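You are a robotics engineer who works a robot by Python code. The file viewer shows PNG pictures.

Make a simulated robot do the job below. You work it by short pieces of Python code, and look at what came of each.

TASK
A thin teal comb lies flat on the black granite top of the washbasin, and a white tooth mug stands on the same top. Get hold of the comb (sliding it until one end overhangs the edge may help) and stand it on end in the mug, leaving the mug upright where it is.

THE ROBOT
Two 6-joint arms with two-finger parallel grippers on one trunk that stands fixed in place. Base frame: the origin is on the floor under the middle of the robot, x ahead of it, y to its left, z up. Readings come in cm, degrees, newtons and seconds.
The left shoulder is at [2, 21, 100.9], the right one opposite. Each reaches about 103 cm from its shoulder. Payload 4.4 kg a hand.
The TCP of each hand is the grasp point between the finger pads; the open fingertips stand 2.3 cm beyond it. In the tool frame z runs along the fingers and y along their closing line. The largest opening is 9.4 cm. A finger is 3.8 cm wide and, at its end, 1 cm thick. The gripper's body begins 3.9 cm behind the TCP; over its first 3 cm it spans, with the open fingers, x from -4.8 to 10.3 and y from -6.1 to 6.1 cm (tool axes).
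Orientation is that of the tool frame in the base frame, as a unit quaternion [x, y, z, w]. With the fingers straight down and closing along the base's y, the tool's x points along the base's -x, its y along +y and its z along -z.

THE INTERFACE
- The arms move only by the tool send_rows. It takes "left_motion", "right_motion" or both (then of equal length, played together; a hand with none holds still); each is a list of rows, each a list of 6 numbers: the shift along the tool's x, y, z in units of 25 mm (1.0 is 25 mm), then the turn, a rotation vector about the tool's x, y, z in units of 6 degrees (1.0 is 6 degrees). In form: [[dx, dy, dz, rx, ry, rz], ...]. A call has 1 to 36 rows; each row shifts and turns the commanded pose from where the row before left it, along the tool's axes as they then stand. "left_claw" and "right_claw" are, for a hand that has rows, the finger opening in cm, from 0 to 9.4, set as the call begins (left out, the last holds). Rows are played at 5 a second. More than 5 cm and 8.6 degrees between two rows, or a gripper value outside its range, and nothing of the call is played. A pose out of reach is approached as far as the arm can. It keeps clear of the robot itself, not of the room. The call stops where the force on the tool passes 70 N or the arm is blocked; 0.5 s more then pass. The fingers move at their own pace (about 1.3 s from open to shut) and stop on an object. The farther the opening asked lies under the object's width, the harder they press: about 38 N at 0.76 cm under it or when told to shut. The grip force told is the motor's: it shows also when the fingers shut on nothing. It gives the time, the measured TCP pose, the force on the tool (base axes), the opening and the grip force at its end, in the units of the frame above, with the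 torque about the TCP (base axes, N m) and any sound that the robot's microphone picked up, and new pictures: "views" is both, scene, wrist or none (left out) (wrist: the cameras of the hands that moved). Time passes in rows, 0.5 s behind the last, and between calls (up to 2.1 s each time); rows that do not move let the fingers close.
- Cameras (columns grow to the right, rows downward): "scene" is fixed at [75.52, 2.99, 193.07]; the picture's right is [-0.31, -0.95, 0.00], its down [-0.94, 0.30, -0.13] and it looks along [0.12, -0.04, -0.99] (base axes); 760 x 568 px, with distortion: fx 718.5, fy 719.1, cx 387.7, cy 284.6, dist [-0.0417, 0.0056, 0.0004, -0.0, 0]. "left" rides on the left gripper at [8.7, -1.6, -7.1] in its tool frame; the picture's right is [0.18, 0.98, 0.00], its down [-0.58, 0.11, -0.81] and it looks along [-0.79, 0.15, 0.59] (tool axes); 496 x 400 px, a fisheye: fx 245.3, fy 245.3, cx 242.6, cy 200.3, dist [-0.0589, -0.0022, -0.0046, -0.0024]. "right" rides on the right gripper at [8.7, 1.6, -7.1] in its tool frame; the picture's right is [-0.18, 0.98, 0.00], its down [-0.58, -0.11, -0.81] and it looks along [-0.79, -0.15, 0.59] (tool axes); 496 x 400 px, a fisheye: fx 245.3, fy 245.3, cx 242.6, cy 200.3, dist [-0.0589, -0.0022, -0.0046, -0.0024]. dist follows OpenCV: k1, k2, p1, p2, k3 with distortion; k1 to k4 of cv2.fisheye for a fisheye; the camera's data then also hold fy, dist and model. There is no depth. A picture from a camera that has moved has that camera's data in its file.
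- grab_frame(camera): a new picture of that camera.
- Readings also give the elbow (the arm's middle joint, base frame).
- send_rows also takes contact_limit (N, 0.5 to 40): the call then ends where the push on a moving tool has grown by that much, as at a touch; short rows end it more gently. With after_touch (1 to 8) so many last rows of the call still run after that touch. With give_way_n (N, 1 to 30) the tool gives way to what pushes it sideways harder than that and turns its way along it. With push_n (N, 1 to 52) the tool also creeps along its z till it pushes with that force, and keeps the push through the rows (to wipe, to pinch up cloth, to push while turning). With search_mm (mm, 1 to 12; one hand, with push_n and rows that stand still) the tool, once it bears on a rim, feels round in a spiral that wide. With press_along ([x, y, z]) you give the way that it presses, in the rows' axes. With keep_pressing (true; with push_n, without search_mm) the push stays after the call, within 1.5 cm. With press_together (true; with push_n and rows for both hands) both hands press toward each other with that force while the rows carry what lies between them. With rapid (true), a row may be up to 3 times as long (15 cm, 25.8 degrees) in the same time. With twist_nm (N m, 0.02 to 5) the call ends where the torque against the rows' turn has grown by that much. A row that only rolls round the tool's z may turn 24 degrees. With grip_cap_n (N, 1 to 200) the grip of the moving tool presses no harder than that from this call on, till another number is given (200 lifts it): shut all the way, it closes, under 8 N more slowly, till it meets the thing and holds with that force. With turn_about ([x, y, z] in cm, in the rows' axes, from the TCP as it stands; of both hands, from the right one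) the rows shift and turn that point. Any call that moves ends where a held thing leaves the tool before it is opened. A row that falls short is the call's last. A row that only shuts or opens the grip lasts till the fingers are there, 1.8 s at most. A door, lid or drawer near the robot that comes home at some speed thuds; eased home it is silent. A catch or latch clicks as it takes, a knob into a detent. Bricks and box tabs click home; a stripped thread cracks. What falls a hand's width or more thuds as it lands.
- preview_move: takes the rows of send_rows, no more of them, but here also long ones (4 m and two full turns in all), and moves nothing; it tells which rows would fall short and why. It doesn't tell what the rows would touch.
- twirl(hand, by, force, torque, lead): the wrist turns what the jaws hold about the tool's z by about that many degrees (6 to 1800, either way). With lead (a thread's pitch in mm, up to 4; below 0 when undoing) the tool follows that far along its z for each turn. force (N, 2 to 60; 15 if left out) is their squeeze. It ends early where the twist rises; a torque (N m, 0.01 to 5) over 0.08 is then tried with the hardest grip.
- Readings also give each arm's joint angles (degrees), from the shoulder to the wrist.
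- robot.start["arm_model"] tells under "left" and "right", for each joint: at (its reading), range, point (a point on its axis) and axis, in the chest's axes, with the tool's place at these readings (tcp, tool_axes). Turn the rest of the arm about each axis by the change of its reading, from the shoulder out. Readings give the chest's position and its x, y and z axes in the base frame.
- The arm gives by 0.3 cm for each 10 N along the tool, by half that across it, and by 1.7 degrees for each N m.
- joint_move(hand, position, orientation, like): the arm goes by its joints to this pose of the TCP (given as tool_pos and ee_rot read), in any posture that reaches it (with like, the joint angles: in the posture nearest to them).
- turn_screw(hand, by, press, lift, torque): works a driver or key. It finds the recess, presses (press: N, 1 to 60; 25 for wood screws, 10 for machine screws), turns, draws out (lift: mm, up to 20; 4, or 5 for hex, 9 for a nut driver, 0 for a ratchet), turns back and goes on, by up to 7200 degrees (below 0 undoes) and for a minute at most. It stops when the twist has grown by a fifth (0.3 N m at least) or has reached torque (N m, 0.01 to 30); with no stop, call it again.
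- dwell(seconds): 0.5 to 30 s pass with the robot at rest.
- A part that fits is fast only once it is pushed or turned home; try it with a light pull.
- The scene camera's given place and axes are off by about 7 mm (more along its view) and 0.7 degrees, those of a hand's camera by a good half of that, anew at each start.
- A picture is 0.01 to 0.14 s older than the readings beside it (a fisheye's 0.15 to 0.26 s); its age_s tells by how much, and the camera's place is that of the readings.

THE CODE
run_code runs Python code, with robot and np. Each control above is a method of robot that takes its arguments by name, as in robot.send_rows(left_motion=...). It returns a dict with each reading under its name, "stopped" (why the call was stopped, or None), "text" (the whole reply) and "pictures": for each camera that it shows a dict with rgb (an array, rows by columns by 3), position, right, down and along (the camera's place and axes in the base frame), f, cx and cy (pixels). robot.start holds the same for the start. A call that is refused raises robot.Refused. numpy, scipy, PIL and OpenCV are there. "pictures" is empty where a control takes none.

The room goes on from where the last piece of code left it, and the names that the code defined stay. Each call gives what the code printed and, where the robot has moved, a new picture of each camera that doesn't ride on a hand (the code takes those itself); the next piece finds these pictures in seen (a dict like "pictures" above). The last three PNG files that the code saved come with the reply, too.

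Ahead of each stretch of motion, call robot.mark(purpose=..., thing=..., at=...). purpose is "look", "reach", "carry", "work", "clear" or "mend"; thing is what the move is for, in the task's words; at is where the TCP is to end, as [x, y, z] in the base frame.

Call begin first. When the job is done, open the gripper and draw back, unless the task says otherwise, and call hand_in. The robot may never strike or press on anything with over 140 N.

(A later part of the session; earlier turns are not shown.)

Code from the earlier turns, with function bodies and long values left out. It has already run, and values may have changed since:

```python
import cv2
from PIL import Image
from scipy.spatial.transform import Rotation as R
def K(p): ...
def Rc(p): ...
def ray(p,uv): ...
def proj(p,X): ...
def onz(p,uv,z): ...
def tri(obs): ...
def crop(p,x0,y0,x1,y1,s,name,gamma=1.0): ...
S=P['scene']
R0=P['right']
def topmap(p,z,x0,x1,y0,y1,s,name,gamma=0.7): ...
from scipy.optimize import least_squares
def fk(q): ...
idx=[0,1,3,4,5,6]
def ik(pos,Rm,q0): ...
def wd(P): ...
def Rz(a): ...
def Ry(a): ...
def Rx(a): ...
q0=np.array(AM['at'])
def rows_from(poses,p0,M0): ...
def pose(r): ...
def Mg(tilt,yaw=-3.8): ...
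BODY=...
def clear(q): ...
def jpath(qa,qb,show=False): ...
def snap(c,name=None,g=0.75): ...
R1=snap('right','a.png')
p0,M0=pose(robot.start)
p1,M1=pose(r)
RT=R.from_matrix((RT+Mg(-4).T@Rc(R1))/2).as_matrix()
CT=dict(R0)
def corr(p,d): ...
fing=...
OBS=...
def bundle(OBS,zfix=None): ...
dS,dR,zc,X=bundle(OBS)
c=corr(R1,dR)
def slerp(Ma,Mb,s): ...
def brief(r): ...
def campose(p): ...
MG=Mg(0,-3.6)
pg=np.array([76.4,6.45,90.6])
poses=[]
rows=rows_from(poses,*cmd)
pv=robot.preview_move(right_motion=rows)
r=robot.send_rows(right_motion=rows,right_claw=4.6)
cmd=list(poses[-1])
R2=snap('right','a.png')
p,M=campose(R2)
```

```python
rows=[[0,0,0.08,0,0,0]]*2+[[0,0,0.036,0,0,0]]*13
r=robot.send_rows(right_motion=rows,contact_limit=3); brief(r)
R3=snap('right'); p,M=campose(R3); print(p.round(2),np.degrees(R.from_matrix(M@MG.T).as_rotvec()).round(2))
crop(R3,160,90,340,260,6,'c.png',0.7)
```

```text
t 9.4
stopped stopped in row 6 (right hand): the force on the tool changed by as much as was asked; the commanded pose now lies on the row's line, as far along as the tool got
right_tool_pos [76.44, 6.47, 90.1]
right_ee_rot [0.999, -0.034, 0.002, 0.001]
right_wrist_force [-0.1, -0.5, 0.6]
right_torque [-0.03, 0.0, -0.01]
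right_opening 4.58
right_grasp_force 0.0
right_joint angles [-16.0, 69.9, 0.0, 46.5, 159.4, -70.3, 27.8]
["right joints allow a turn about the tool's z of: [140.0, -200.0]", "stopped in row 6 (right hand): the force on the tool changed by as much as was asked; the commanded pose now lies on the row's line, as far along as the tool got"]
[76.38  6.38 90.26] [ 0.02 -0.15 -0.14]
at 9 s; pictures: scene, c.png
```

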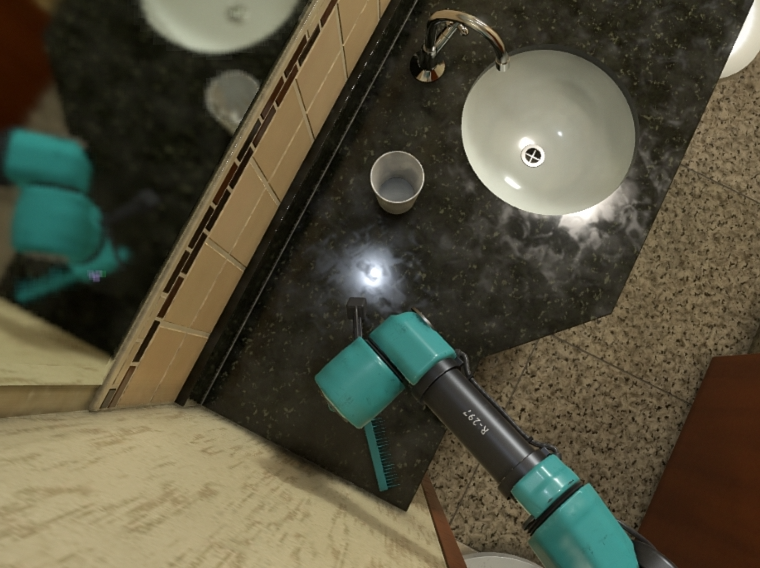

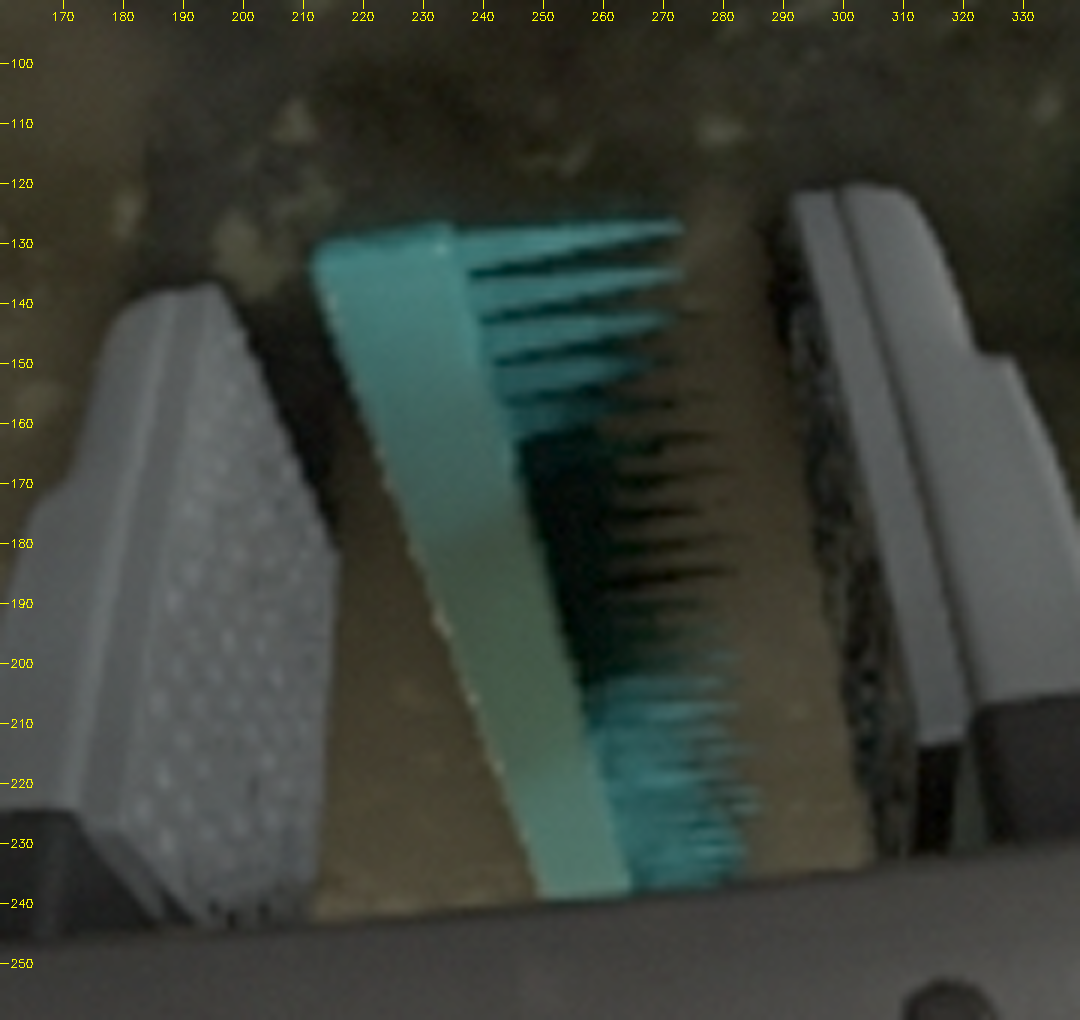

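```python
def sample(p,z,off=np.zeros(3),box=(77,84,1,13)):
    xs=np.arange(box[0],box[1],.05); ys=np.arange(box[2],box[3],.05); Xg,Yg=np.meshgrid(xs,ys,indexing='ij')
    uv=proj(p,np.c_[Xg.ravel(),Yg.ravel(),np.full(Xg.size,z)]-off).astype(np.float32)
    g=p['rgb'][:,:,0].astype(np.float32)
    a=cv2.remap(g,uv[:,0].reshape(Xg.shape),uv[:,1].reshape(Xg.shape),cv2.INTER_LINEAR)
    return cv2.GaussianBlur(a,(0,0),1.2)-cv2.GaussianBlur(a,(0,0),8)
c1,c2,c3=corr(R1,dR),corr(R2,dR),corr(R3,dR)
for zz in(87.4,87.8):
  A=sample(c1,zz,box=(79,84,1,13))
  for nm,c,Rr in(('R2',c2,R2),('R3',c3,R3)):
    out=[]
    for dz in np.arange(-.8,.81,.05):
        B=sample(c,zz,np.array([0,0,dz]),box=(78.3,84.7,.3,13.7)); m=cv2.matchTemplate(B,A,cv2.TM_CCOEFF_NORMED); i=np.unravel_index(m.argmax(),m.shape)
        out.append((m.max(),dz,i[0]*.05-.7,i[1]*.05-.7))
    b=max(out); print(zz,nm,np.round(b,2),'tip above top',round(campose(Rr)[0][2]+b[1]-2.3-zz,2))
for q in ([-15.8,61.7,0.0,52.6,157.8,-68.9,27.5],[-16.1,69.7,0.0,46.3,159.5,-70.8,27.7],r['right_joint angles']): print(fk(np.array(q))[0].round(2))
```

```text
87.4 R2 [0.81 0.1  0.15 0.05] tip above top 1.0
87.4 R3 [ 0.79 -0.4   0.1  -0.15] tip above top 0.16
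87.8 R2 [0.8  0.2  0.2  0.15] tip above top 0.7
87.8 R3 [ 0.79 -0.15  0.1  -0.05] tip above top 0.01
[75.93  3.19 96.91]
[76.34  6.57 90.61]
[76.36  6.57 90.17]
at 9 s; pictures: none, as the robot has not moved
```

```python
rows=[[0,0,0.016,0,0,0]]+[[0]*6]*5
r=robot.send_rows(right_motion=rows,right_claw=0,grip_cap_n=14); brief(r)
R4=snap('right'); p,M=campose(R4); print(p.round(2),np.degrees(R.from_matrix(M@MG.T).as_rotvec()).round(2))
crop(R4,160,90,340,260,6,'c.png',0.7)
```

```text
t 12.1
stopped None
right_tool_pos [76.44, 6.47, 90.1]
right_ee_rot [0.999, -0.034, 0.002, 0.001]
right_wrist_force [0.0, -0.1, -0.4]
right_torque [-0.03, -0.01, 0.01]
right_opening 3.15
right_grasp_force 10.5
right_joint angles [-16.0, 69.9, 0.0, 46.6, 159.4, -70.3, 27.8]
["right joints allow a turn about the tool's z of: [140.0, -200.0]"]
[76.38  6.38 90.26] [ 0.   -0.18 -0.15]
at 12 s; pictures: scene, c.png
```

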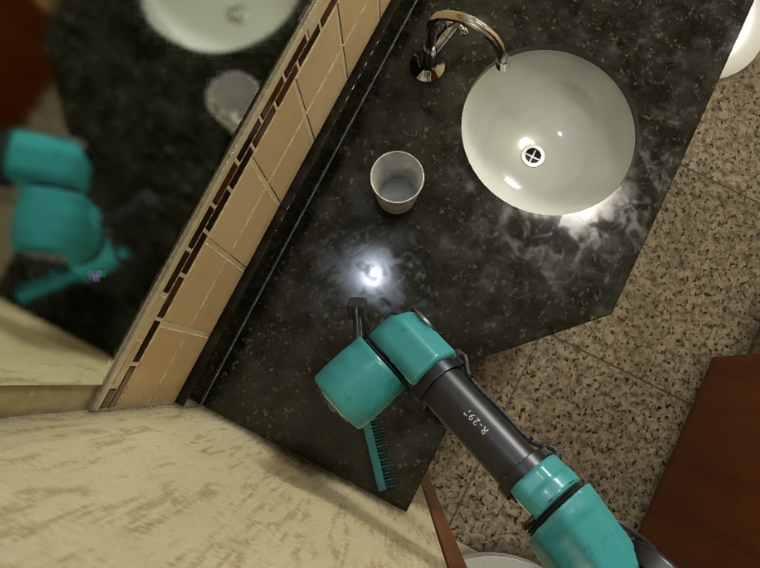

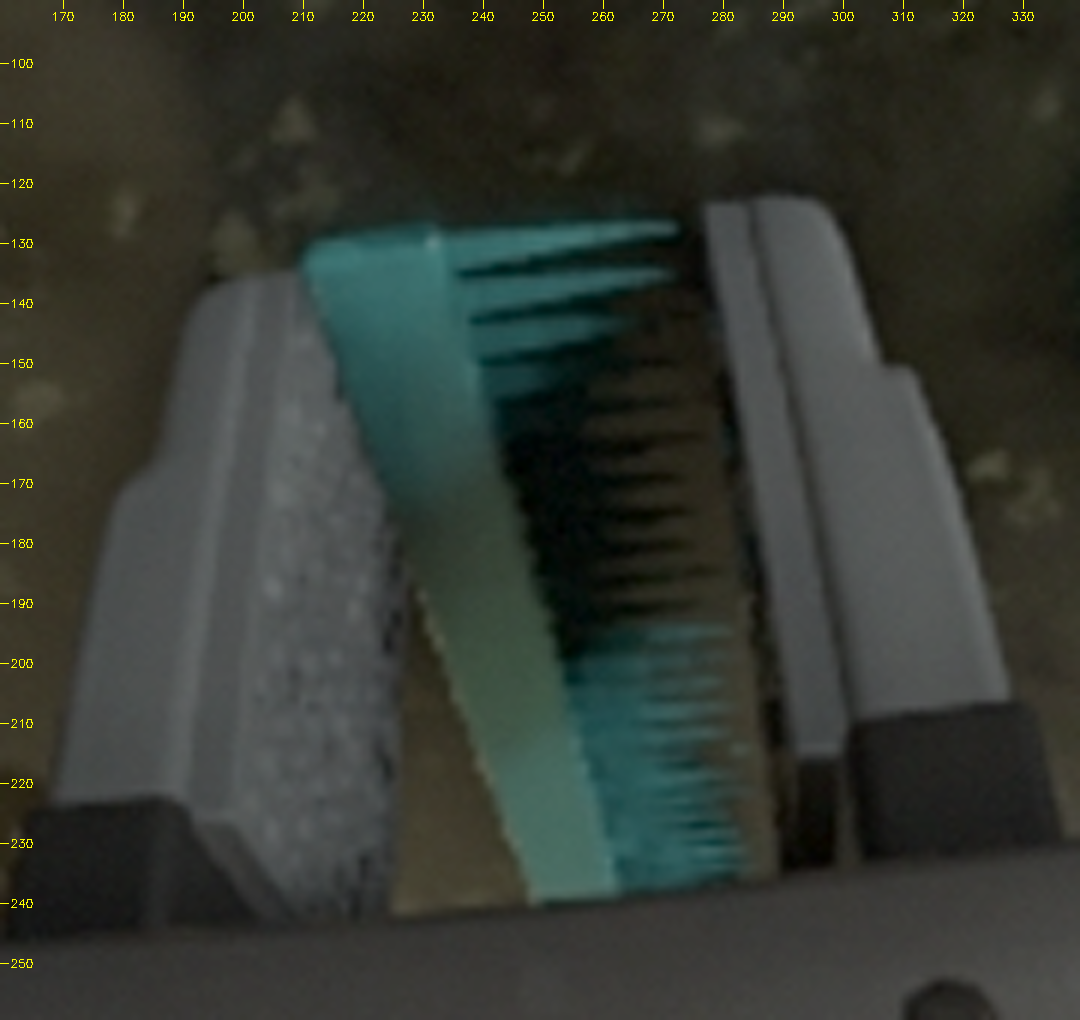

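```python
dS,dR,zc,X=bundle(OBS,zfix=87.75)
mug=X['mug'].copy()
cS=corr(S,dS)
rim=onz(cS,[(369.6,176),(424.4,176.5),(397,150),(396.5,202.8)],mug[2]); print(rim.round(2),np.linalg.norm(rim-mug,axis=1).round(2))
EB=np.array([-15.65,0,2.1])  # comb's free end in the tool frame
def jac(q):
    p,M,pts,ax=fk(q); J=np.array([np.r_[np.cross(ax[i],p-pts[i])/30,ax[i]] for i in idx]).T
    return np.linalg.svd(J)[1][-1],np.linalg.det(J)
from scipy.interpolate import PchipInterpolator
cmd=[np.array([76.4,6.45,90.1]),MG]
e0=cmd[0]+MG@EB; print(e0)
# keys: s, free end xyz, pitch, yaw
keys=np.array([[0,*(e0+[1.0,-1.0,4.0]),0,-3.6],[.25,68.5,2.5,96,-18,-5],[.5,80,-2,98.5,-48,-7],[.75,93,-5.5,100,-78,-7],[1,mug[0]-.2,mug[1],100.2,-96,-5]])
F=PchipInterpolator(keys[:,0],keys[:,1:])
def at(v): M=Mg(v[3],v[4]); return (np.array(v[:3])-M@EB,M)
q=np.array(r['right_joint angles'])
for v in list(F(np.linspace(0,1,17)))+[[mug[0]-.4,mug[1],94,-98,-5],[mug[0]-.8,mug[1],88.2,-100,-5]]:
    p,M=at(v); q,e=ik(p,M,q); print(np.round(v,1),p.round(1),q[idx].round(0),round(e,2),np.round(jac(q),3),[x for x in clear(q).values()],fk(q)[2][5].round(0))
```

```text
cost 7.719854515330541 dS [ 0.14 -0.13 -0.13  0.15 -0.07  0.01] dR [-0.39 -0.03 -0.06 -0.23  0.27  0.54] z 87.67
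far [78.48  7.15 88.13]
near [60.88  8.32 88.01]
cw [57.09  6.15 87.62]
ci [ 74.49 -11.02  87.61]
cb [80.51 29.88 87.71]
co [ 74.74 -31.45  87.67]
mug [101.55  -6.81  97.42]
drain [104.25 -32.36  74.15]
[[102.74  -3.18  97.42]
 [100.37 -10.32  97.42]
 [105.11  -7.9   97.42]
 [ 98.02  -5.53  97.42]] [3.82 3.7  3.72 3.76]
[60.7808817   7.43267163 88.        ]
[61.8  6.4 92.   0.  -3.6] [77.4  5.4 94.1] [-16.  69.  42. 160. -76.  26.] 0.0 [ 0.265 -2.874] [12.7, 15.7, 15.3, 7.7, 10.8, 91.8, 42.9] [ 77.   5. 112.]
[63.   5.5 93.1 -3.4 -3.9] [78.5  4.4 96.2] [-16.  68.  41. 159. -75.  26.] 0.0 [ 0.263 -2.84 ] [13.2, 16.3, 16.0, 8.7, 10.9, 93.8, 42.3] [ 77.   5. 114.]
[64.6  4.5 94.2 -7.7 -4.2] [79.8  3.4 98.4] [-16.  66.  40. 157. -73.  25.] 0.0 [ 0.261 -2.783] [13.7, 16.9, 16.7, 9.9, 11.0, 95.9, 41.7] [ 77.   4. 116.]
[ 66.5   3.5  95.2 -12.6  -4.6] [ 81.2   2.3 100.6] [-16.  65.  40. 155. -70.  26.] 0.0 [ 0.259 -2.72 ] [14.2, 17.5, 17.3, 11.0, 11.1, 98.0, 41.1] [ 77.   3. 118.]
[ 68.5   2.5  96.  -18.   -5. ] [ 82.7   1.3 102.8] [-16.  63.  39. 153. -67.  26.] 0.0 [ 0.259 -2.66 ] [14.7, 18.1, 17.8, 12.2, 11.3, 100.1, 40.5] [ 77.   2. 120.]
[ 70.9   1.4  96.7 -24.4  -5.5] [8.420e+01 1.000e-01 1.051e+02] [-16.  62.  39. 150. -63.  27.] 0.0 [ 0.264 -2.609] [15.2, 18.8, 18.3, 13.5, 11.7, 102.2, 39.8] [ 77.   1. 121.]
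[ 73.8   0.2  97.4 -32.1  -6.2] [ 85.9  -1.1 107.5] [-16.  60.  40. 145. -57.  29.] 0.0 [ 0.274 -2.55 ] [15.6, 19.5, 18.6, 14.8, 11.6, 104.5, 39.0] [ 77.  -0. 122.]
[ 76.9  -0.9  98.  -40.1  -6.8] [ 87.4  -2.2 109.7] [-16.  59.  41. 140. -51.  33.] 0.0 [ 0.282 -2.461] [16.0, 20.2, 18.8, 16.1, 11.2, 106.7, 38.3] [ 76.  -1. 123.]
[ 80.   -2.   98.5 -48.   -7. ] [ 88.8  -3.1 111.5] [-16.  58.  42. 134. -44.  37.] 0.0 [ 0.279 -2.326] [16.2, 20.6, 19.1, 17.3, 10.8, 108.6, 37.8] [ 76.  -1. 123.]
[ 83.3  -3.   99.  -55.9  -7. ] [ 90.3  -3.9 113.1] [-16.  57.  42. 127. -39.  42.] 0.0 [ 0.259 -2.138] [16.3, 20.8, 19.5, 18.6, 10.4, 110.2, 37.6] [ 76.  -2. 123.]
[ 86.8  -4.   99.4 -63.9  -7. ] [ 91.7  -4.6 114.4] [-16.  57.  42. 117. -33.  50.] 0.0 [ 0.225 -1.907] [16.1, 20.7, 20.0, 20.0, 9.9, 111.7, 37.7] [ 76.  -3. 122.]
[ 90.1  -4.9  99.8 -71.6  -7. ] [ 93.   -5.2 115.3] [-16.  58.  41. 105. -29.  61.] 0.0 [ 0.191 -1.675] [15.7, 20.2, 20.7, 21.5, 9.5, 112.0, 38.2] [ 76.  -3. 121.]
[ 93.   -5.5 100.  -78.   -7. ] [ 94.2  -5.6 115.7] [-17.  59.  40.  92. -27.  73.] 0.0 [ 0.168 -1.49 ] [15.0, 19.4, 21.4, 22.8, 9.0, 111.9, 38.9] [ 77.  -4. 119.]
[ 95.5  -6.  100.1 -83.4  -6.8] [ 95.2  -5.9 115.9] [-17.  61.  39.  79. -26.  84.] 0.0 [ 0.155 -1.359] [14.2, 18.5, 22.1, 23.9, 8.7, 111.5, 39.7] [ 78.  -4. 118.]
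[ 97.7  -6.4 100.1 -88.3  -6.4] [ 96.1  -6.2 115.8] [-17.  62.  38.  66. -26.  96.] 0.0 [ 0.151 -1.272] [13.5, 17.7, 22.9, 25.0, 8.3, 111.2, 40.6] [ 78.  -4. 116.]
[ 99.7  -6.7 100.2 -92.6  -5.7] [ 96.9  -6.4 115.7] [-17.  64.  37.  55. -27. 106.] 0.0 [ 0.154 -1.22 ] [13.0, 16.9, 23.8, 25.7, 7.9, 110.5, 41.4] [ 79.  -5. 115.]
[101.4  -6.8 100.2 -96.   -5. ] [ 97.6  -6.5 115.5] [-17.  66.  36.  47. -28. 114.] 0.0 [ 0.159 -1.175] [12.6, 16.2, 24.6, 26.2, 7.4, 109.7, 42.1] [ 80.  -5. 114.]
[101.2  -6.8  94.  -98.   -5. ] [ 96.9  -6.4 109.2] [-17.  68.  45.  32. -37. 130.] 0.0 [ 0.246 -1.831] [12.2, 15.8, 24.1, 25.6, 7.8, 103.1, 42.6] [ 79.  -5. 107.]
[ 100.8   -6.8   88.2 -100.    -5. ] [ 96.   -6.4 103.2] [-16.  70.  51.  24. -45. 139.] 0.0 [ 0.318 -2.383] [12.0, 15.4, 23.5, 24.8, 8.4, 96.8, 43.3] [ 79.  -5. 100.]
at 12 s; pictures: none, as the robot has not moved
```

```python
pl=at(keys[0,1:])[0]
poses=[(cmd[0]+(pl-cmd[0])*np.array([s*s,s*s,s]),MG) for s in(.06,.2,.42,.7,1)]
robot.mark(purpose='carry',thing='comb',at=[96.0,-6.4,103.4])
r=robot.send_rows(right_motion=rows_from(poses,*cmd)); brief(r); cmd=list(poses[-1])
R5=snap('right','a.png'); p,M=campose(R5); print(p.round(2),cmd[0])
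crop(R5,160,90,340,260,6,'c.png',0.7)
crop(snap('scene'),330,380,470,530,6,'b.png',0.7)
```

```text
t 13.4
stopped None
right_tool_pos [77.38, 5.4, 94.06]
right_ee_rot [0.999, -0.034, 0.002, 0.002]
right_wrist_force [-1.1, -0.3, -0.5]
right_torque [0.01, -0.04, 0.04]
right_opening 3.15
right_grasp_force 11.3
right_joint angles [-16.0, 68.9, 0.0, 42.1, 160.0, -75.4, 25.9]
["right joints allow a turn about the tool's z of: [140.0, -190.0]"]
[77.35  5.55 94.16] [77.4   5.45 94.1 ]
at 13 s; pictures: scene, a.png, c.png, b.png
```

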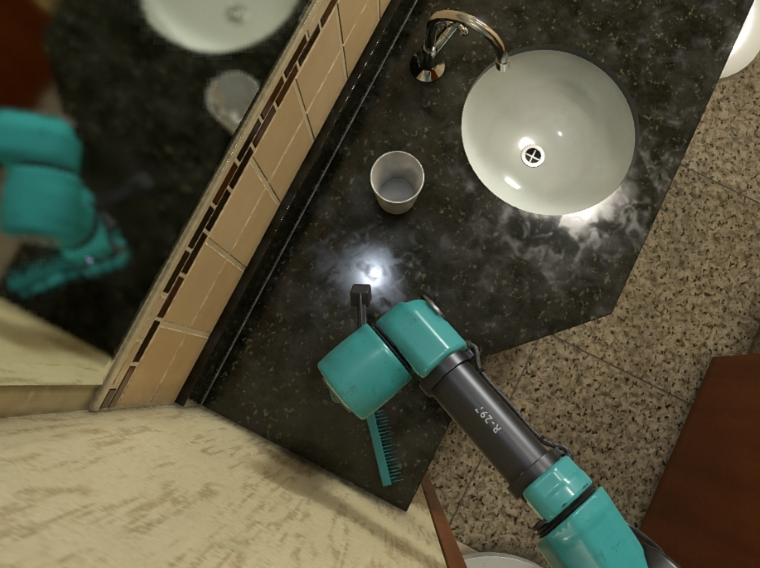

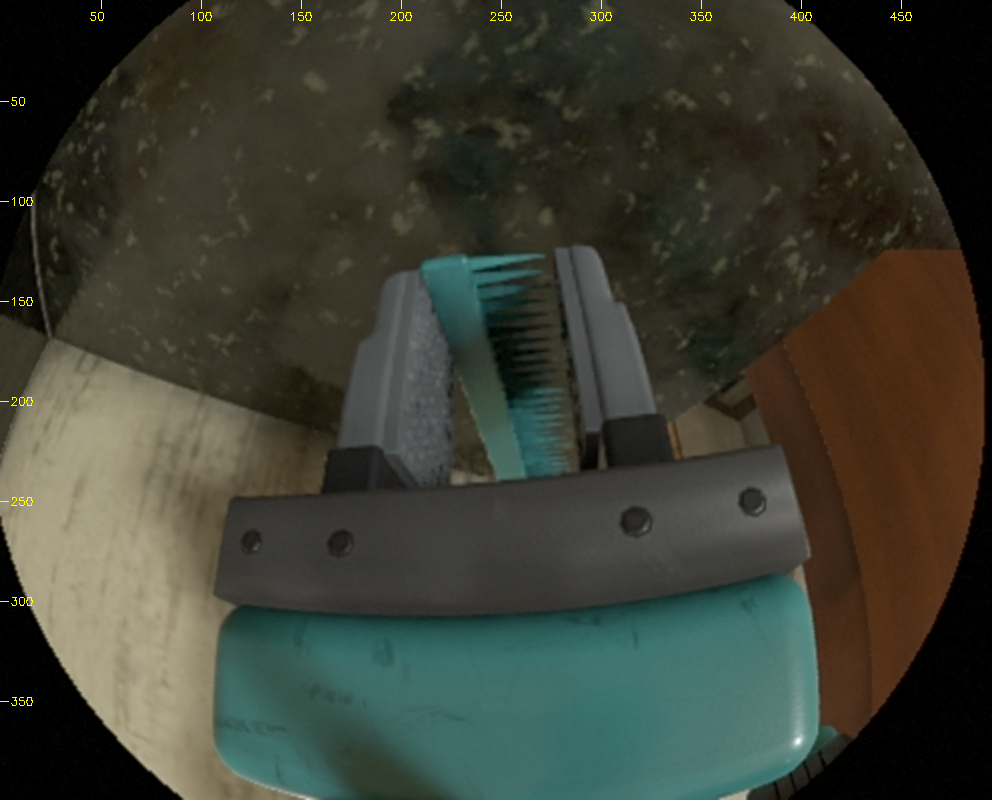

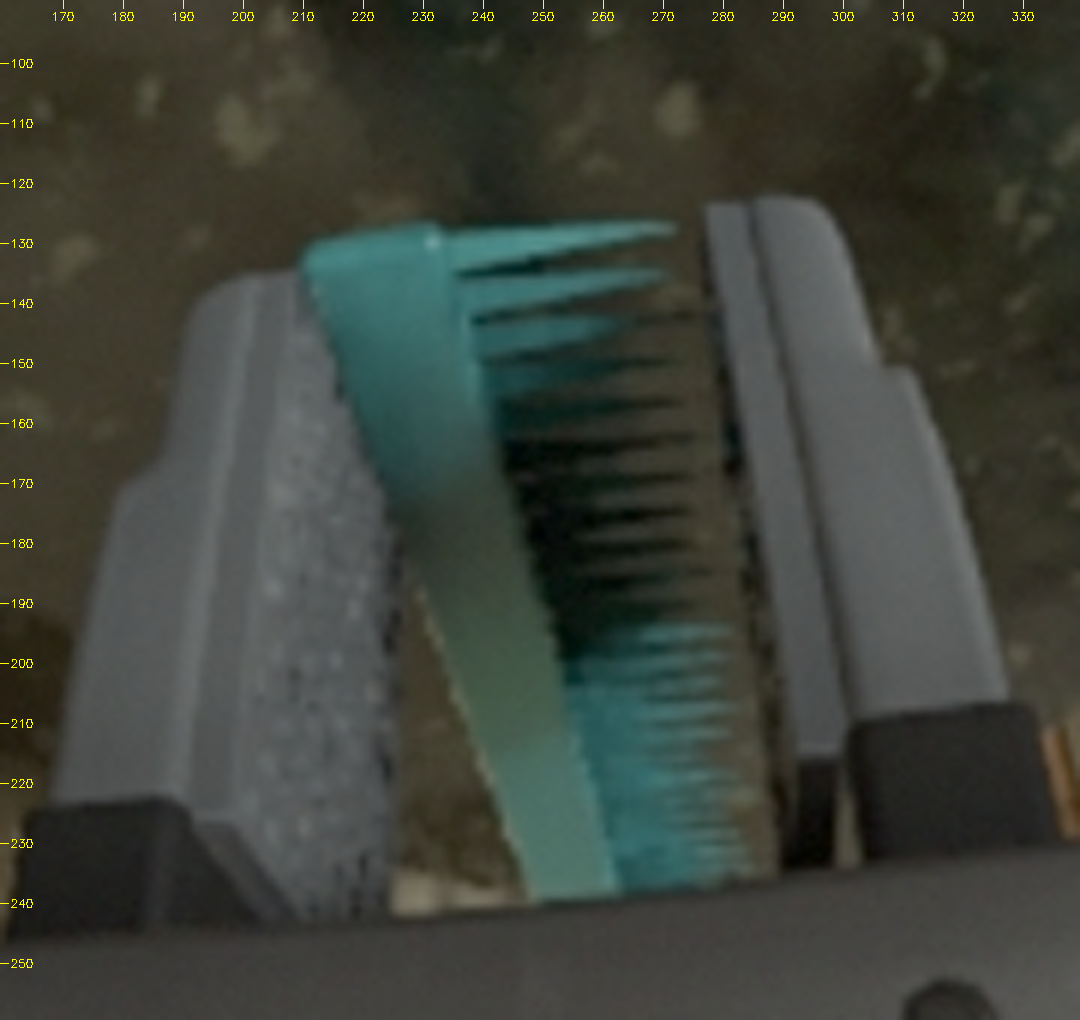

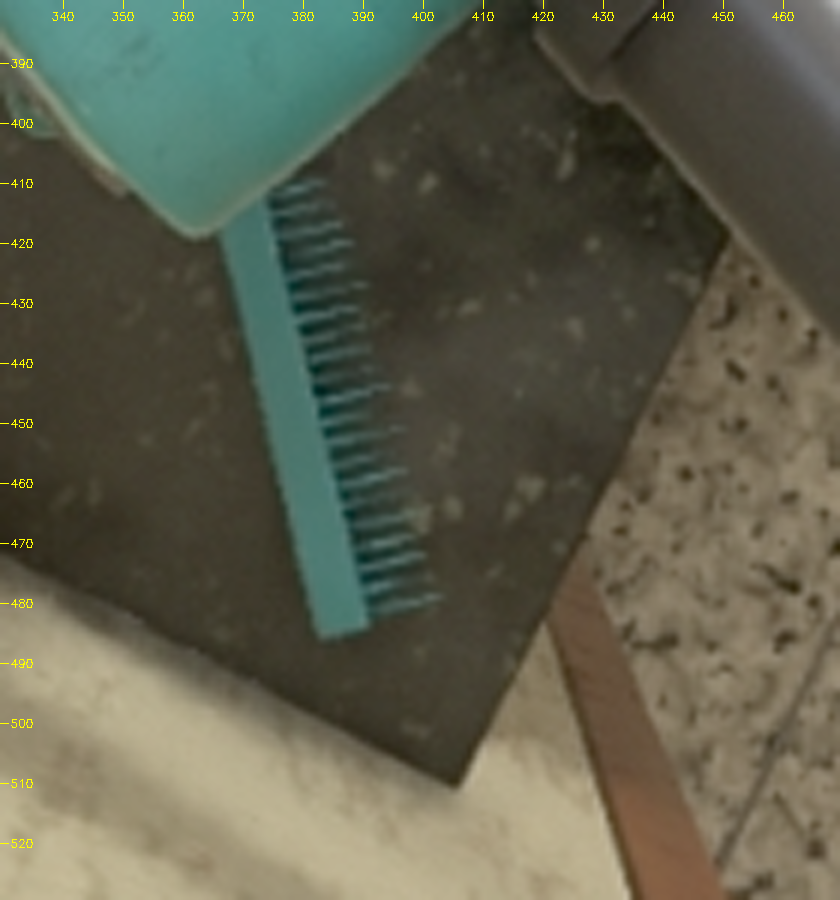

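```python
ss=np.linspace(0,1,27)[1:]; ss=0.25*ss+0.75*ss*ss*(3-2*ss)
poses=[at(v) for v in F(ss)]
rows=rows_from(poses,*cmd); A=np.array(rows); print(np.linalg.norm(A[:,:3],axis=1).max()*2.5,np.linalg.norm(A[:,3:],axis=1).max()*6)
pv=robot.preview_move(right_motion=rows); print(pv['text'])
assert 'every row is in reach' in pv['text']
r=robot.send_rows(right_motion=rows); brief(r); cmd=list(poses[-1])
R6=snap('right','a.png'); p,M=campose(R6); print(p.round(2),cmd[0],np.degrees(R.from_matrix(M@cmd[1].T).as_rotvec()).round(2))
crop(R6,170,110,350,260,6,'c.png',0.8)
S6=snap('scene'); crop(S6,320,90,480,260,6,'b.png',0.7)
```

```text
2.512251893600542 6.7918625575184235
every row is in reach
t 15.0
stopped stopped in row 7 (right hand): the held thing left the tool; the commanded pose is now the measured one
right_tool_pos [80.58, 2.67, 99.85]
right_ee_rot [0.995, -0.037, 0.09, 0.002]
right_wrist_force [0.0, -0.1, -0.7]
right_torque [0.01, 0.04, -0.01]
right_opening 1.93
right_grasp_force 0.1
right_joint angles [-15.7, 65.4, 0.0, 40.0, 156.2, -71.4, 25.2]
["right joints allow a turn about the tool's z of: [140.0, -190.0]", 'stopped in row 7 (right hand): the held thing left the tool; the commanded pose is now the measured one']
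[80.57  2.66 99.8 ] [ 97.64117224  -6.48777537 115.54475789] [ 6.92 85.39  0.61]
at 16 s; pictures: scene, a.png, c.png, b.png
```

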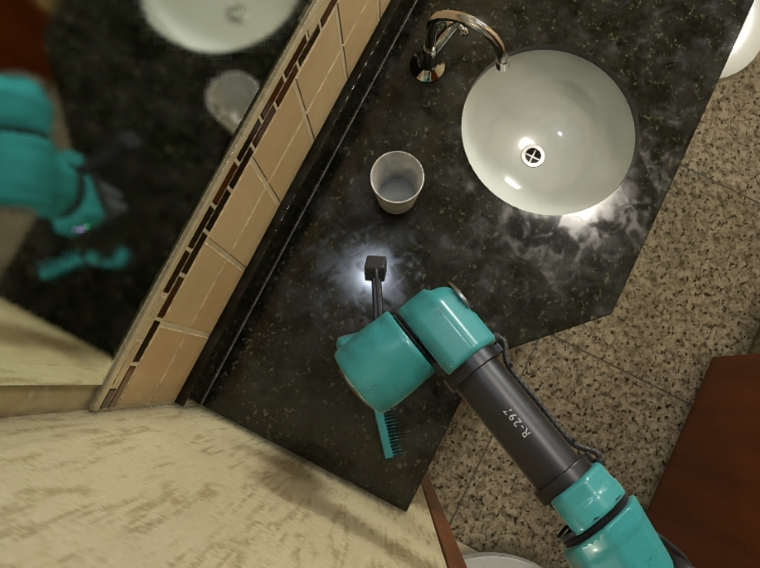

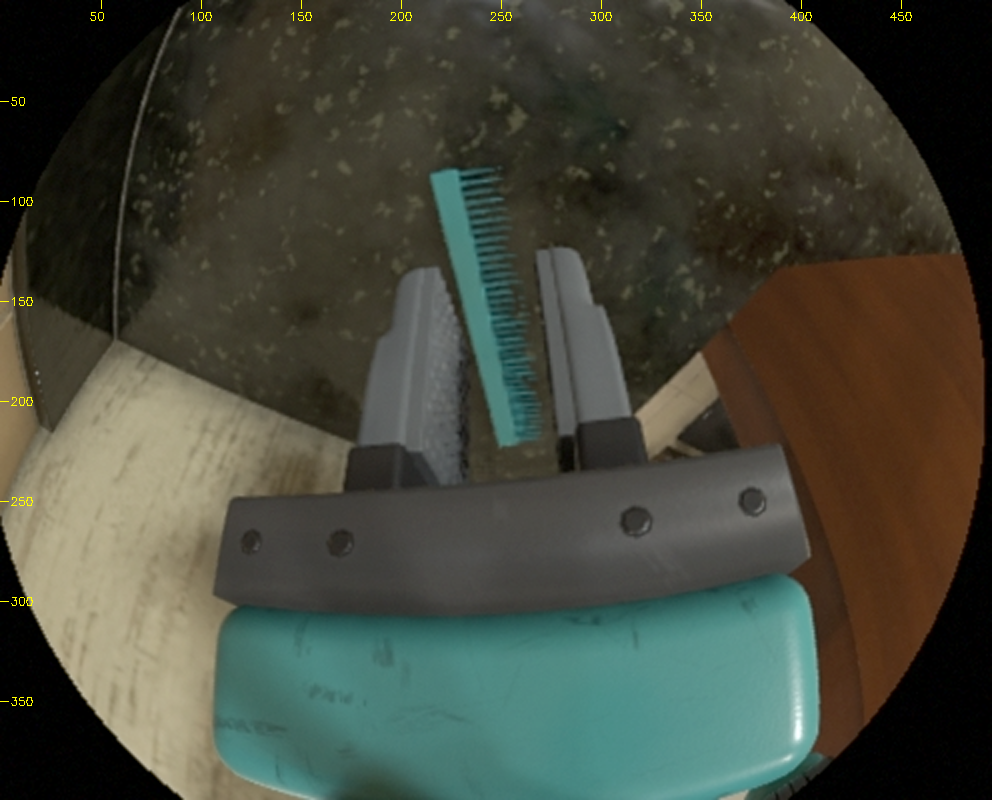

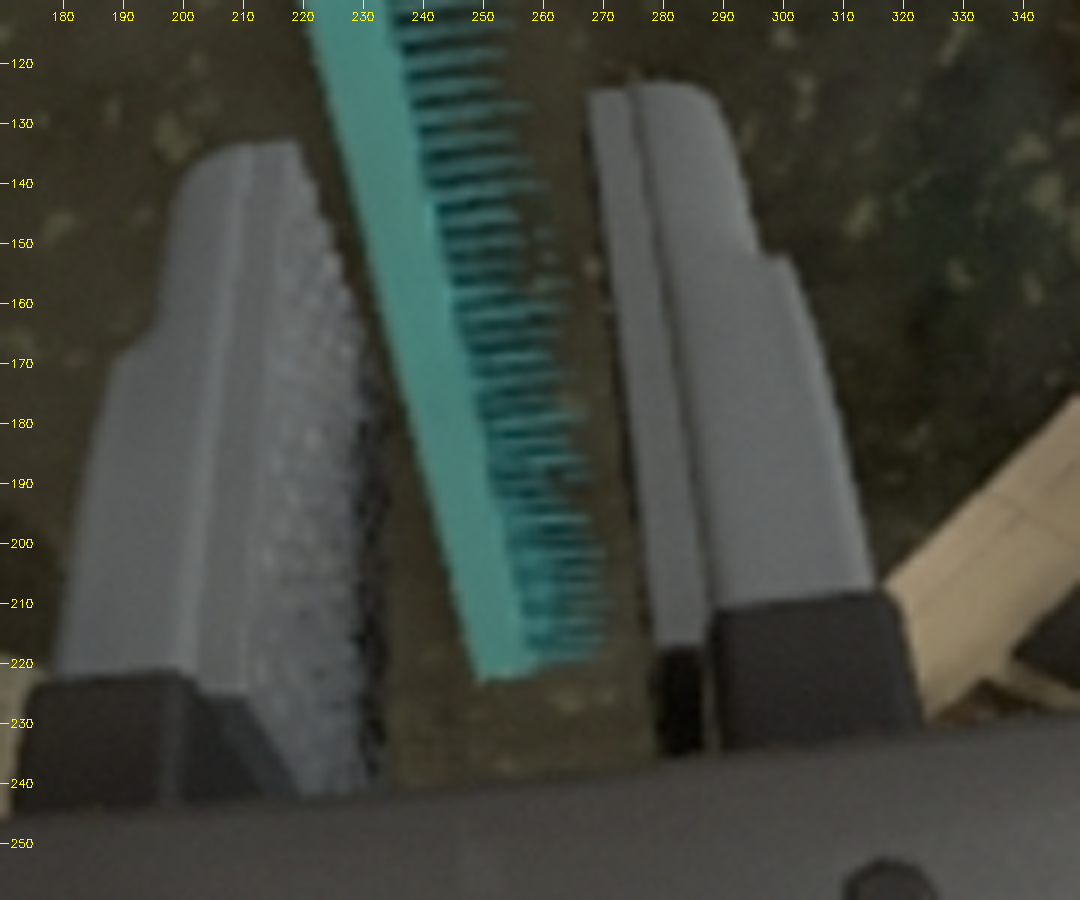

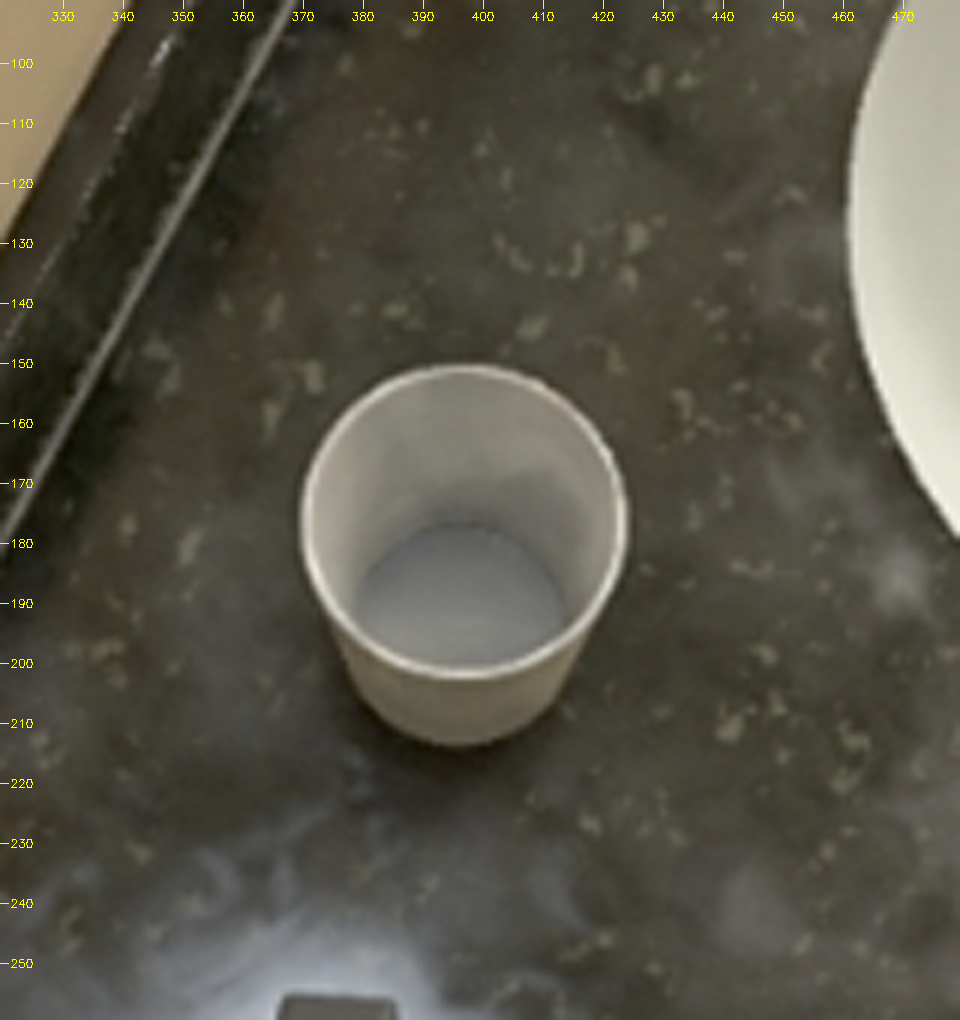

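```python
crop(R6,200,70,280,140,12,'a.png',0.7)
crop(S6,360,400,430,470,12,'b.png',0.7)
ims=[]
for p in(R2,R3,R4,R5):
    a=np.clip(p['rgb'][120:200,190:245].astype(float)*2.2,0,255).astype(np.uint8); ims.append(cv2.resize(a,None,fx=7,fy=7,interpolation=cv2.INTER_CUBIC))
Image.fromarray(np.hstack(ims)).save('c.png')
c=corr(R6,dR)
print('spine edge',onz(c,[(214.5,87),(222.3,120),(232.5,160),(243,200),(249,223)],88.1).round(2))
print('scene',onz(cS,[(385,459),(393,457),(374.5,414)],88.1).round(2))
print('edge b scene',onz(cS,[(481.5,357.5),(520,344),(560,330.3),(611,313)],87.75).round(2))
print('edge b hand',onz(c,[(390,133),(430,129),(478,126.5),(364,162)],87.75).round(2))
```

```text
spine edge [[82.68  5.24 88.1 ]
 [79.38  5.54 88.1 ]
 [74.86  5.89 88.1 ]
 [69.26  6.28 88.1 ]
 [65.21  6.57 88.1 ]]
scene [[64.98  6.77 88.1 ]
 [64.9   5.6  88.1 ]
 [71.5   6.27 88.1 ]]
edge b scene [[ 74.45 -11.09  87.75]
 [ 74.58 -17.1   87.75]
 [ 74.66 -23.38  87.75]
 [ 74.74 -31.45  87.75]]
edge b hand [[ 74.78 -11.29  87.75]
 [ 74.83 -17.5   87.75]
 [ 75.03 -29.5   87.75]
 [ 71.41  -8.09  87.75]]
at 16 s; pictures: a.png, b.png, c.png
```

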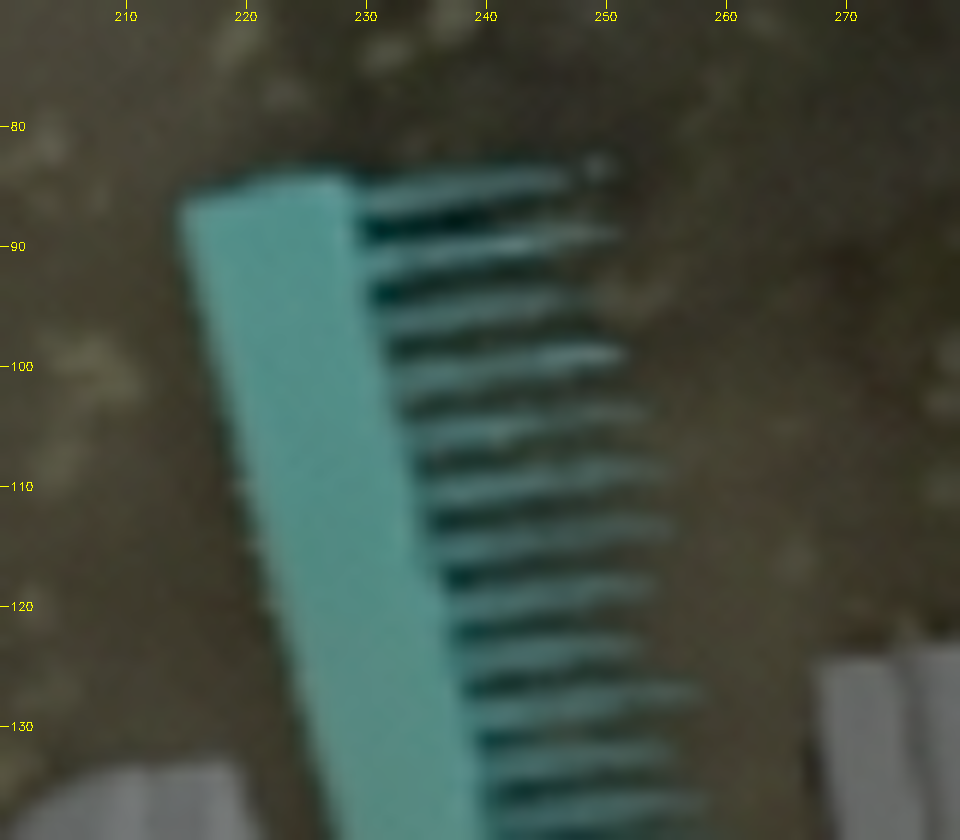

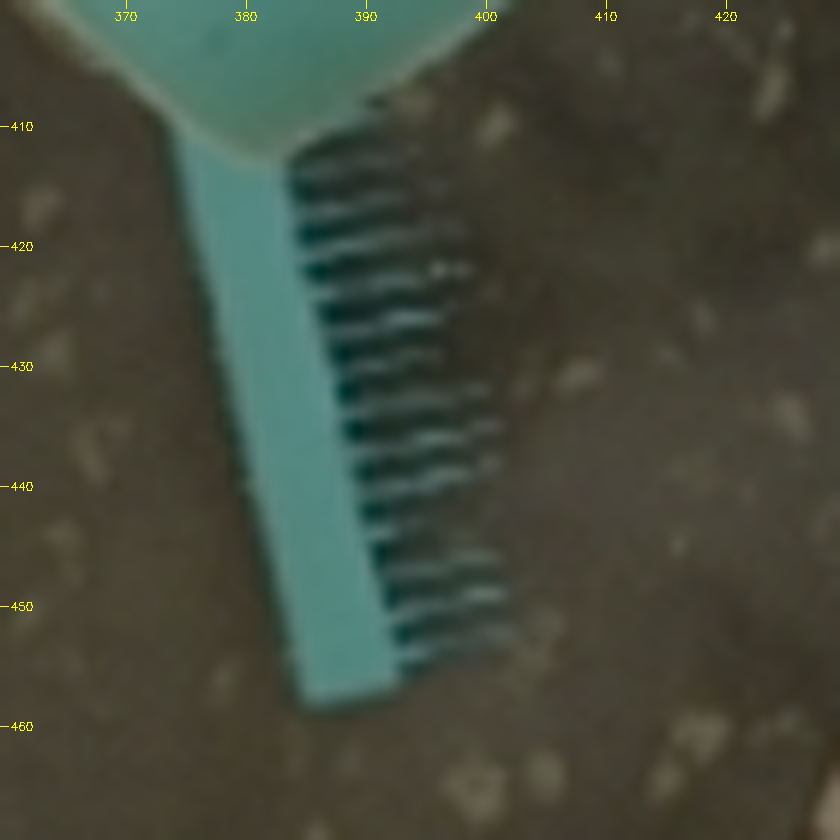

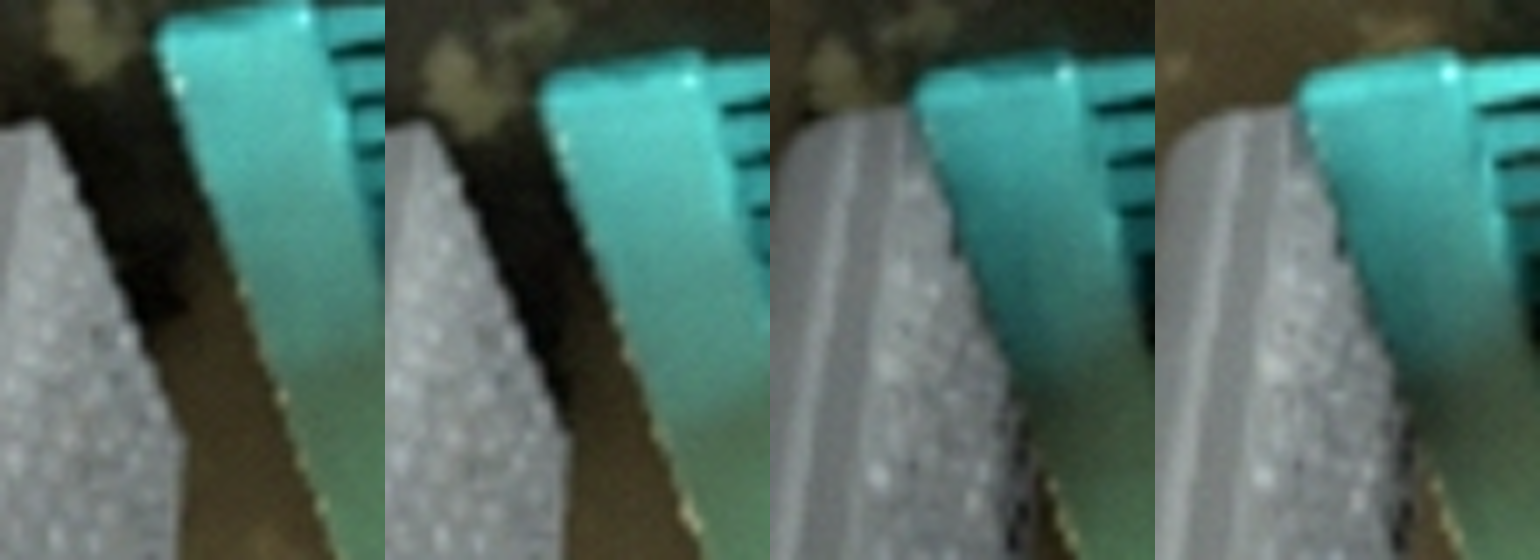

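```python
ZC=87.8
def dirv(a): return np.array([np.cos(np.radians(a)),np.sin(np.radians(a)),0])
def Mh(yaw,pitch,roll):
    # tool z level at azimuth yaw, pitched down by pitch; roll 0: tool x to the left, y up; roll -90: x down
    B=np.array([[0,0,1],[1,0,0],[0,1,0.]])
    return Rz(yaw)@Ry(pitch)@Rx(roll)@B
POLY=np.array([[57,6.2],[74.6,-11.15],[74.85,-31.5],[120,-76.6],[160,-50],[80.5,30]],np.float32)
def cd(P):
    out=[]
    for x in np.atleast_2d(P):
        d=-cv2.pointPolygonTest(POLY,(float(x[0]),float(x[1])),True); h=x[2]-ZC
        out.append(np.hypot(max(d,0),max(h,0)) if (d>0 or h>0) else max(d,h))
    return np.array(out)
def fingers(op): return np.array([[x,s*y,z] for x in(-1.9,0,1.9) for s in(-1,1) for y,z in((op/2,2.3),(op/2+1,2.3),(op/2+1.4,0),(op/2,0),(op/2+1.4,-3.9))])
def check(poses,q,op=4.6,every=1):
    for i,(p,M) in enumerate(poses):
        q,e=ik(p,M,q); _,_,pts,ax=fk(q); cl=clear(q)
        hs=np.array([pts[5]+k*ax[5] for k in(-4.5,0,7,11.5)]+[pts[5]-5*M[:,2]])
        if i%every==0 or i==len(poses)-1: print(i,p.round(1),q[idx].round(0),'e%.2f sv%.2f det%.1f'%(e,*jac(q)),'wall fore',cl['fore'],'wr',wd(hs).min().round(1),'body',cl['body'],'mir',cl['mirror'],'| top fing',cd(p+fingers(op)@M.T).min().round(1),'body',cd(p+BODY[:12]@M.T).min().round(1),'wr',cd(hs).min().round(1))
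    return q
AL,BE=46,-30
O=np.array([74.75,-22,ZC]); cdir=dirv(AL); ldir=dirv(AL+90)
pinch=np.array([73.8,4.35,ZC+2.3])+2*dirv(-4.4)
pend=O+4.85*cdir+[0,0,2.3]
G=O-4.1*cdir+1.0*ldir+[0,0,.3]
q=np.array(r['right_joint angles'])
print('slide'); q=check([(pinch+(pend-pinch)*s,Mg(0,-4.4+(AL+4.4)*s)) for s in np.linspace(0,1,5)],q)
Ma=Mg(0,AL); Mb=Mh(BE,0,0)
pre=G+np.array([-5,-2,0.])
kk=np.array([[0,*pend],[.2,*(pend+[-1,-.5,4])],[.55,*(pre+[3.5,3,7])],[.8,*(pre+[0,0,2.5])],[1,*pre]]); Fp=PchipInterpolator(kk[:,0],kk[:,1:])
print('turn'); q=check([(Fp(s),slerp(Ma,Mb,np.clip((s-.1)/.8,0,1))) for s in np.linspace(0,1,11)]+[(G,Mb)],q)
EB2=Mb.T@(O+11.7*cdir+[0,0,.3]-G); print(EB2)
k2=np.array([[0,*(G+Mb@EB2+[0,0,3]),BE,0,0],[.3,87,-11,95.5,-26,0,-22],[.65,94,-8.3,99.5,-17,0,-60],[1,mug[0]+.2,mug[1],99.8,-8,2,-90]]); F2=PchipInterpolator(k2[:,0],k2[:,1:])
def at2(v): M=Mh(*v[3:]); return (np.array(v[:3])-M@EB2,M)
print('carry'); q=check([at2(v) for v in list(F2(np.linspace(0,1,11)))+[[mug[0]+.3,mug[1],94,-8,6,-90],[mug[0]+.2,mug[1],88.2,-8,10,-90]]],q,op=.4)
```

```text
slide
0 [75.8  4.2 90.1] [-15.  67.  51. 159. -68.  28.] e0.00 sv0.33 det-3.3 wall fore 13.9 wr 10.9 body 7.4 mir 12.9 | top fing 0.0 body 6.2 wr 20.0
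1 [76.4 -1.5 90.1] [-11.  64.  55. 158. -66.  12.] e0.00 sv0.35 det-3.5 wall fore 18.1 wr 15.4 body 11.7 mir 15.1 | top fing 0.0 body 6.2 wr 20.0
2 [77.  -7.2 90.1] [ -7.  62.  57. 158. -65.  -4.] e0.00 sv0.37 det-3.5 wall fore 22.2 wr 19.9 body 16.4 mir 17.8 | top fing 0.0 body 6.2 wr 20.0
3 [ 77.5 -12.8  90.1] [ -3.  60.  58. 158. -65. -21.] e0.00 sv0.37 det-3.6 wall fore 26.2 wr 24.5 body 21.4 mir 20.9 | top fing 0.0 body 6.2 wr 20.0
4 [ 78.1 -18.5  90.1] [  1.  59.  57. 158. -65. -38.] e0.00 sv0.37 det-3.5 wall fore 30.1 wr 29.2 body 26.6 mir 24.6 | top fing 0.0 body 6.2 wr 20.0
turn
0 [ 78.1 -18.5  90.1] [  1.  59.  57. 158. -65. -38.] e0.00 sv0.37 det-3.5 wall fore 30.1 wr 29.2 body 26.6 mir 24.6 | top fing 0.0 body 6.2 wr 20.0
1 [ 77.8 -18.7  92.6] [  1.  57.  57. 158. -67. -38.] e0.00 sv0.37 det-3.6 wall fore 30.1 wr 29.1 body 26.5 mir 24.9 | top fing 2.5 body 8.7 wr 22.5
2 [ 77.1 -19.   94.1] [ -1.  52.  65. 148. -57. -32.] e0.00 sv0.42 det-3.6 wall fore 28.9 wr 25.1 body 24.3 mir 25.6 | top fing 3.4 body 9.0 wr 23.0
3 [ 75.6 -19.8  94.6] [ -3.  48.  74. 134. -49. -21.] e0.00 sv0.41 det-3.4 wall fore 27.5 wr 21.2 body 22.2 mir 27.4 | top fing 3.5 body 8.4 wr 22.2
4 [ 73.1 -21.1  94.9] [ -5.  44.  83. 115. -43.  -4.] e0.00 sv0.35 det-3.1 wall fore 25.3 wr 17.7 body 20.1 mir 30.2 | top fing 3.7 body 8.5 wr 21.6
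5 [ 70.7 -22.6  95.1] [ -7.  42.  92.  92. -43.  16.] e0.00 sv0.32 det-2.8 wall fore 22.1 wr 15.7 body 18.6 mir 33.2 | top fing 4.8 body 9.3 wr 22.2
6 [ 68.8 -24.   94.7] [ -9.  41. 101.  71. -49.  36.] e0.00 sv0.35 det-2.8 wall fore 18.4 wr 14.6 body 18.1 mir 35.7 | top fing 5.6 body 8.9 wr 23.2
7 [ 67.  -25.5  92.7] [ -8.  44. 108.  54. -61.  53.] e0.00 sv0.42 det-2.9 wall fore 15.3 wr 14.8 body 18.0 mir 38.2 | top fing 5.9 body 7.4 wr 20.7
8 [ 66.2 -26.3  90.6] [ -7.  49. 113.  42. -76.  62.] e0.00 sv0.51 det-3.1 wall fore 13.8 wr 11.9 body 17.4 mir 39.6 | top fing 6.0 body 6.6 wr 15.9
9 [ 66.2 -26.3  89.2] [ -6.  54. 113.  34. -89.  65.] e0.00 sv0.58 det-3.2 wall fore 13.1 wr 10.5 body 17.3 mir 39.9 | top fing 5.7 body 6.3 wr 12.7
10 [ 66.2 -26.3  88.1] [ -6.  56. 113.  34. -90.  66.] e0.00 sv0.59 det-3.2 wall fore 13.0 wr 10.4 body 17.3 mir 39.9 | top fing 5.7 body 6.3 wr 12.0
11 [ 71.2 -24.3  88.1] [ -7.  58. 104.  35. -85.  62.] e0.00 sv0.58 det-3.6 wall fore 13.4 wr 12.2 body 19.4 mir 35.0 | top fing 0.6 body 1.3 wr 8.6
[15.08875058  0.          4.79266168]
carry
0 [ 71.2 -24.3  91.1] [ -8.  55. 104.  36. -83.  60.] e0.00 sv0.57 det-3.6 wall fore 13.4 wr 12.2 body 19.4 mir 35.0 | top fing 2.2 body 2.2 wr 11.1
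1 [ 72.6 -23.5  94.3] [ -9.  52. 103.  37. -79.  51.] e0.00 sv0.55 det-3.6 wall fore 13.8 wr 12.7 body 19.6 mir 33.1 | top fing 4.9 body 3.8 wr 13.9
2 [ 74.4 -22.6  97.7] [-11.  50. 100.  38. -75.  40.] e0.00 sv0.53 det-3.7 wall fore 14.3 wr 13.3 body 20.0 mir 31.1 | top fing 7.9 body 4.0 wr 16.2
3 [ 76.6 -21.5 101.2] [-12.  48.  96.  39. -70.  28.] e0.00 sv0.50 det-3.7 wall fore 14.7 wr 13.4 body 20.4 mir 28.9 | top fing 11.2 body 6.3 wr 17.7
4 [ 79.2 -19.9 104.9] [-13.  47.  91.  40. -64.  14.] e0.00 sv0.46 det-3.7 wall fore 15.0 wr 13.7 body 21.0 mir 26.3 | top fing 14.8 body 9.8 wr 18.6
5 [ 82.4 -17.8 108.7] [-15.  47.  83.  42. -58.  -3.] e0.00 sv0.41 det-3.5 wall fore 15.0 wr 14.5 body 21.7 mir 23.6 | top fing 18.4 body 12.3 wr 19.7
6 [ 85.7 -15.3 111.6] [-16.  49.  75.  45. -51. -20.] e0.00 sv0.36 det-3.2 wall fore 14.7 wr 15.6 body 22.4 mir 20.9 | top fing 21.4 body 14.0 wr 20.8
7 [ 88.7 -12.9 113.2] [-17.  52.  66.  47. -45. -35.] e0.00 sv0.32 det-2.9 wall fore 14.3 wr 16.5 body 23.3 mir 17.9 | top fing 23.0 body 14.8 wr 21.6
8 [ 91.7 -10.6 114.2] [-17.  56.  57.  52. -39. -50.] e0.00 sv0.26 det-2.4 wall fore 14.0 wr 17.5 body 24.3 mir 14.1 | top fing 24.2 body 15.5 wr 22.4
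9 [ 94.7  -8.3 114.8] [-17.  60.  45.  59. -33. -68.] e0.00 sv0.20 det-1.8 wall fore 13.7 wr 18.5 body 25.2 mir 10.6 | top fing 24.9 body 16.0 wr 23.0
10 [ 97.5  -6.2 115. ] [-17.  66.  31.  73. -26. -92.] e0.00 sv0.13 det-1.1 wall fore 13.6 wr 19.7 body 26.0 mir 7.2 | top fing 25.3 body 16.4 wr 23.4
11 [ 98.7  -6.4 109.5] [-15.  70.  28.  80. -25. -97.] e0.00 sv0.12 det-1.0 wall fore 14.3 wr 20.7 body 26.8 mir 6.4 | top fing 19.6 body 11.2 wr 19.1
12 [ 99.7  -6.5 103.9] [ -13.   75.   24.   88.  -24. -104.] e0.00 sv0.11 det-0.8 wall fore 14.9 wr 21.7 body 27.4 mir 5.8 | top fing 13.8 body 5.9 wr 14.9
at 16 s; pictures: none, as the robot has not moved
```

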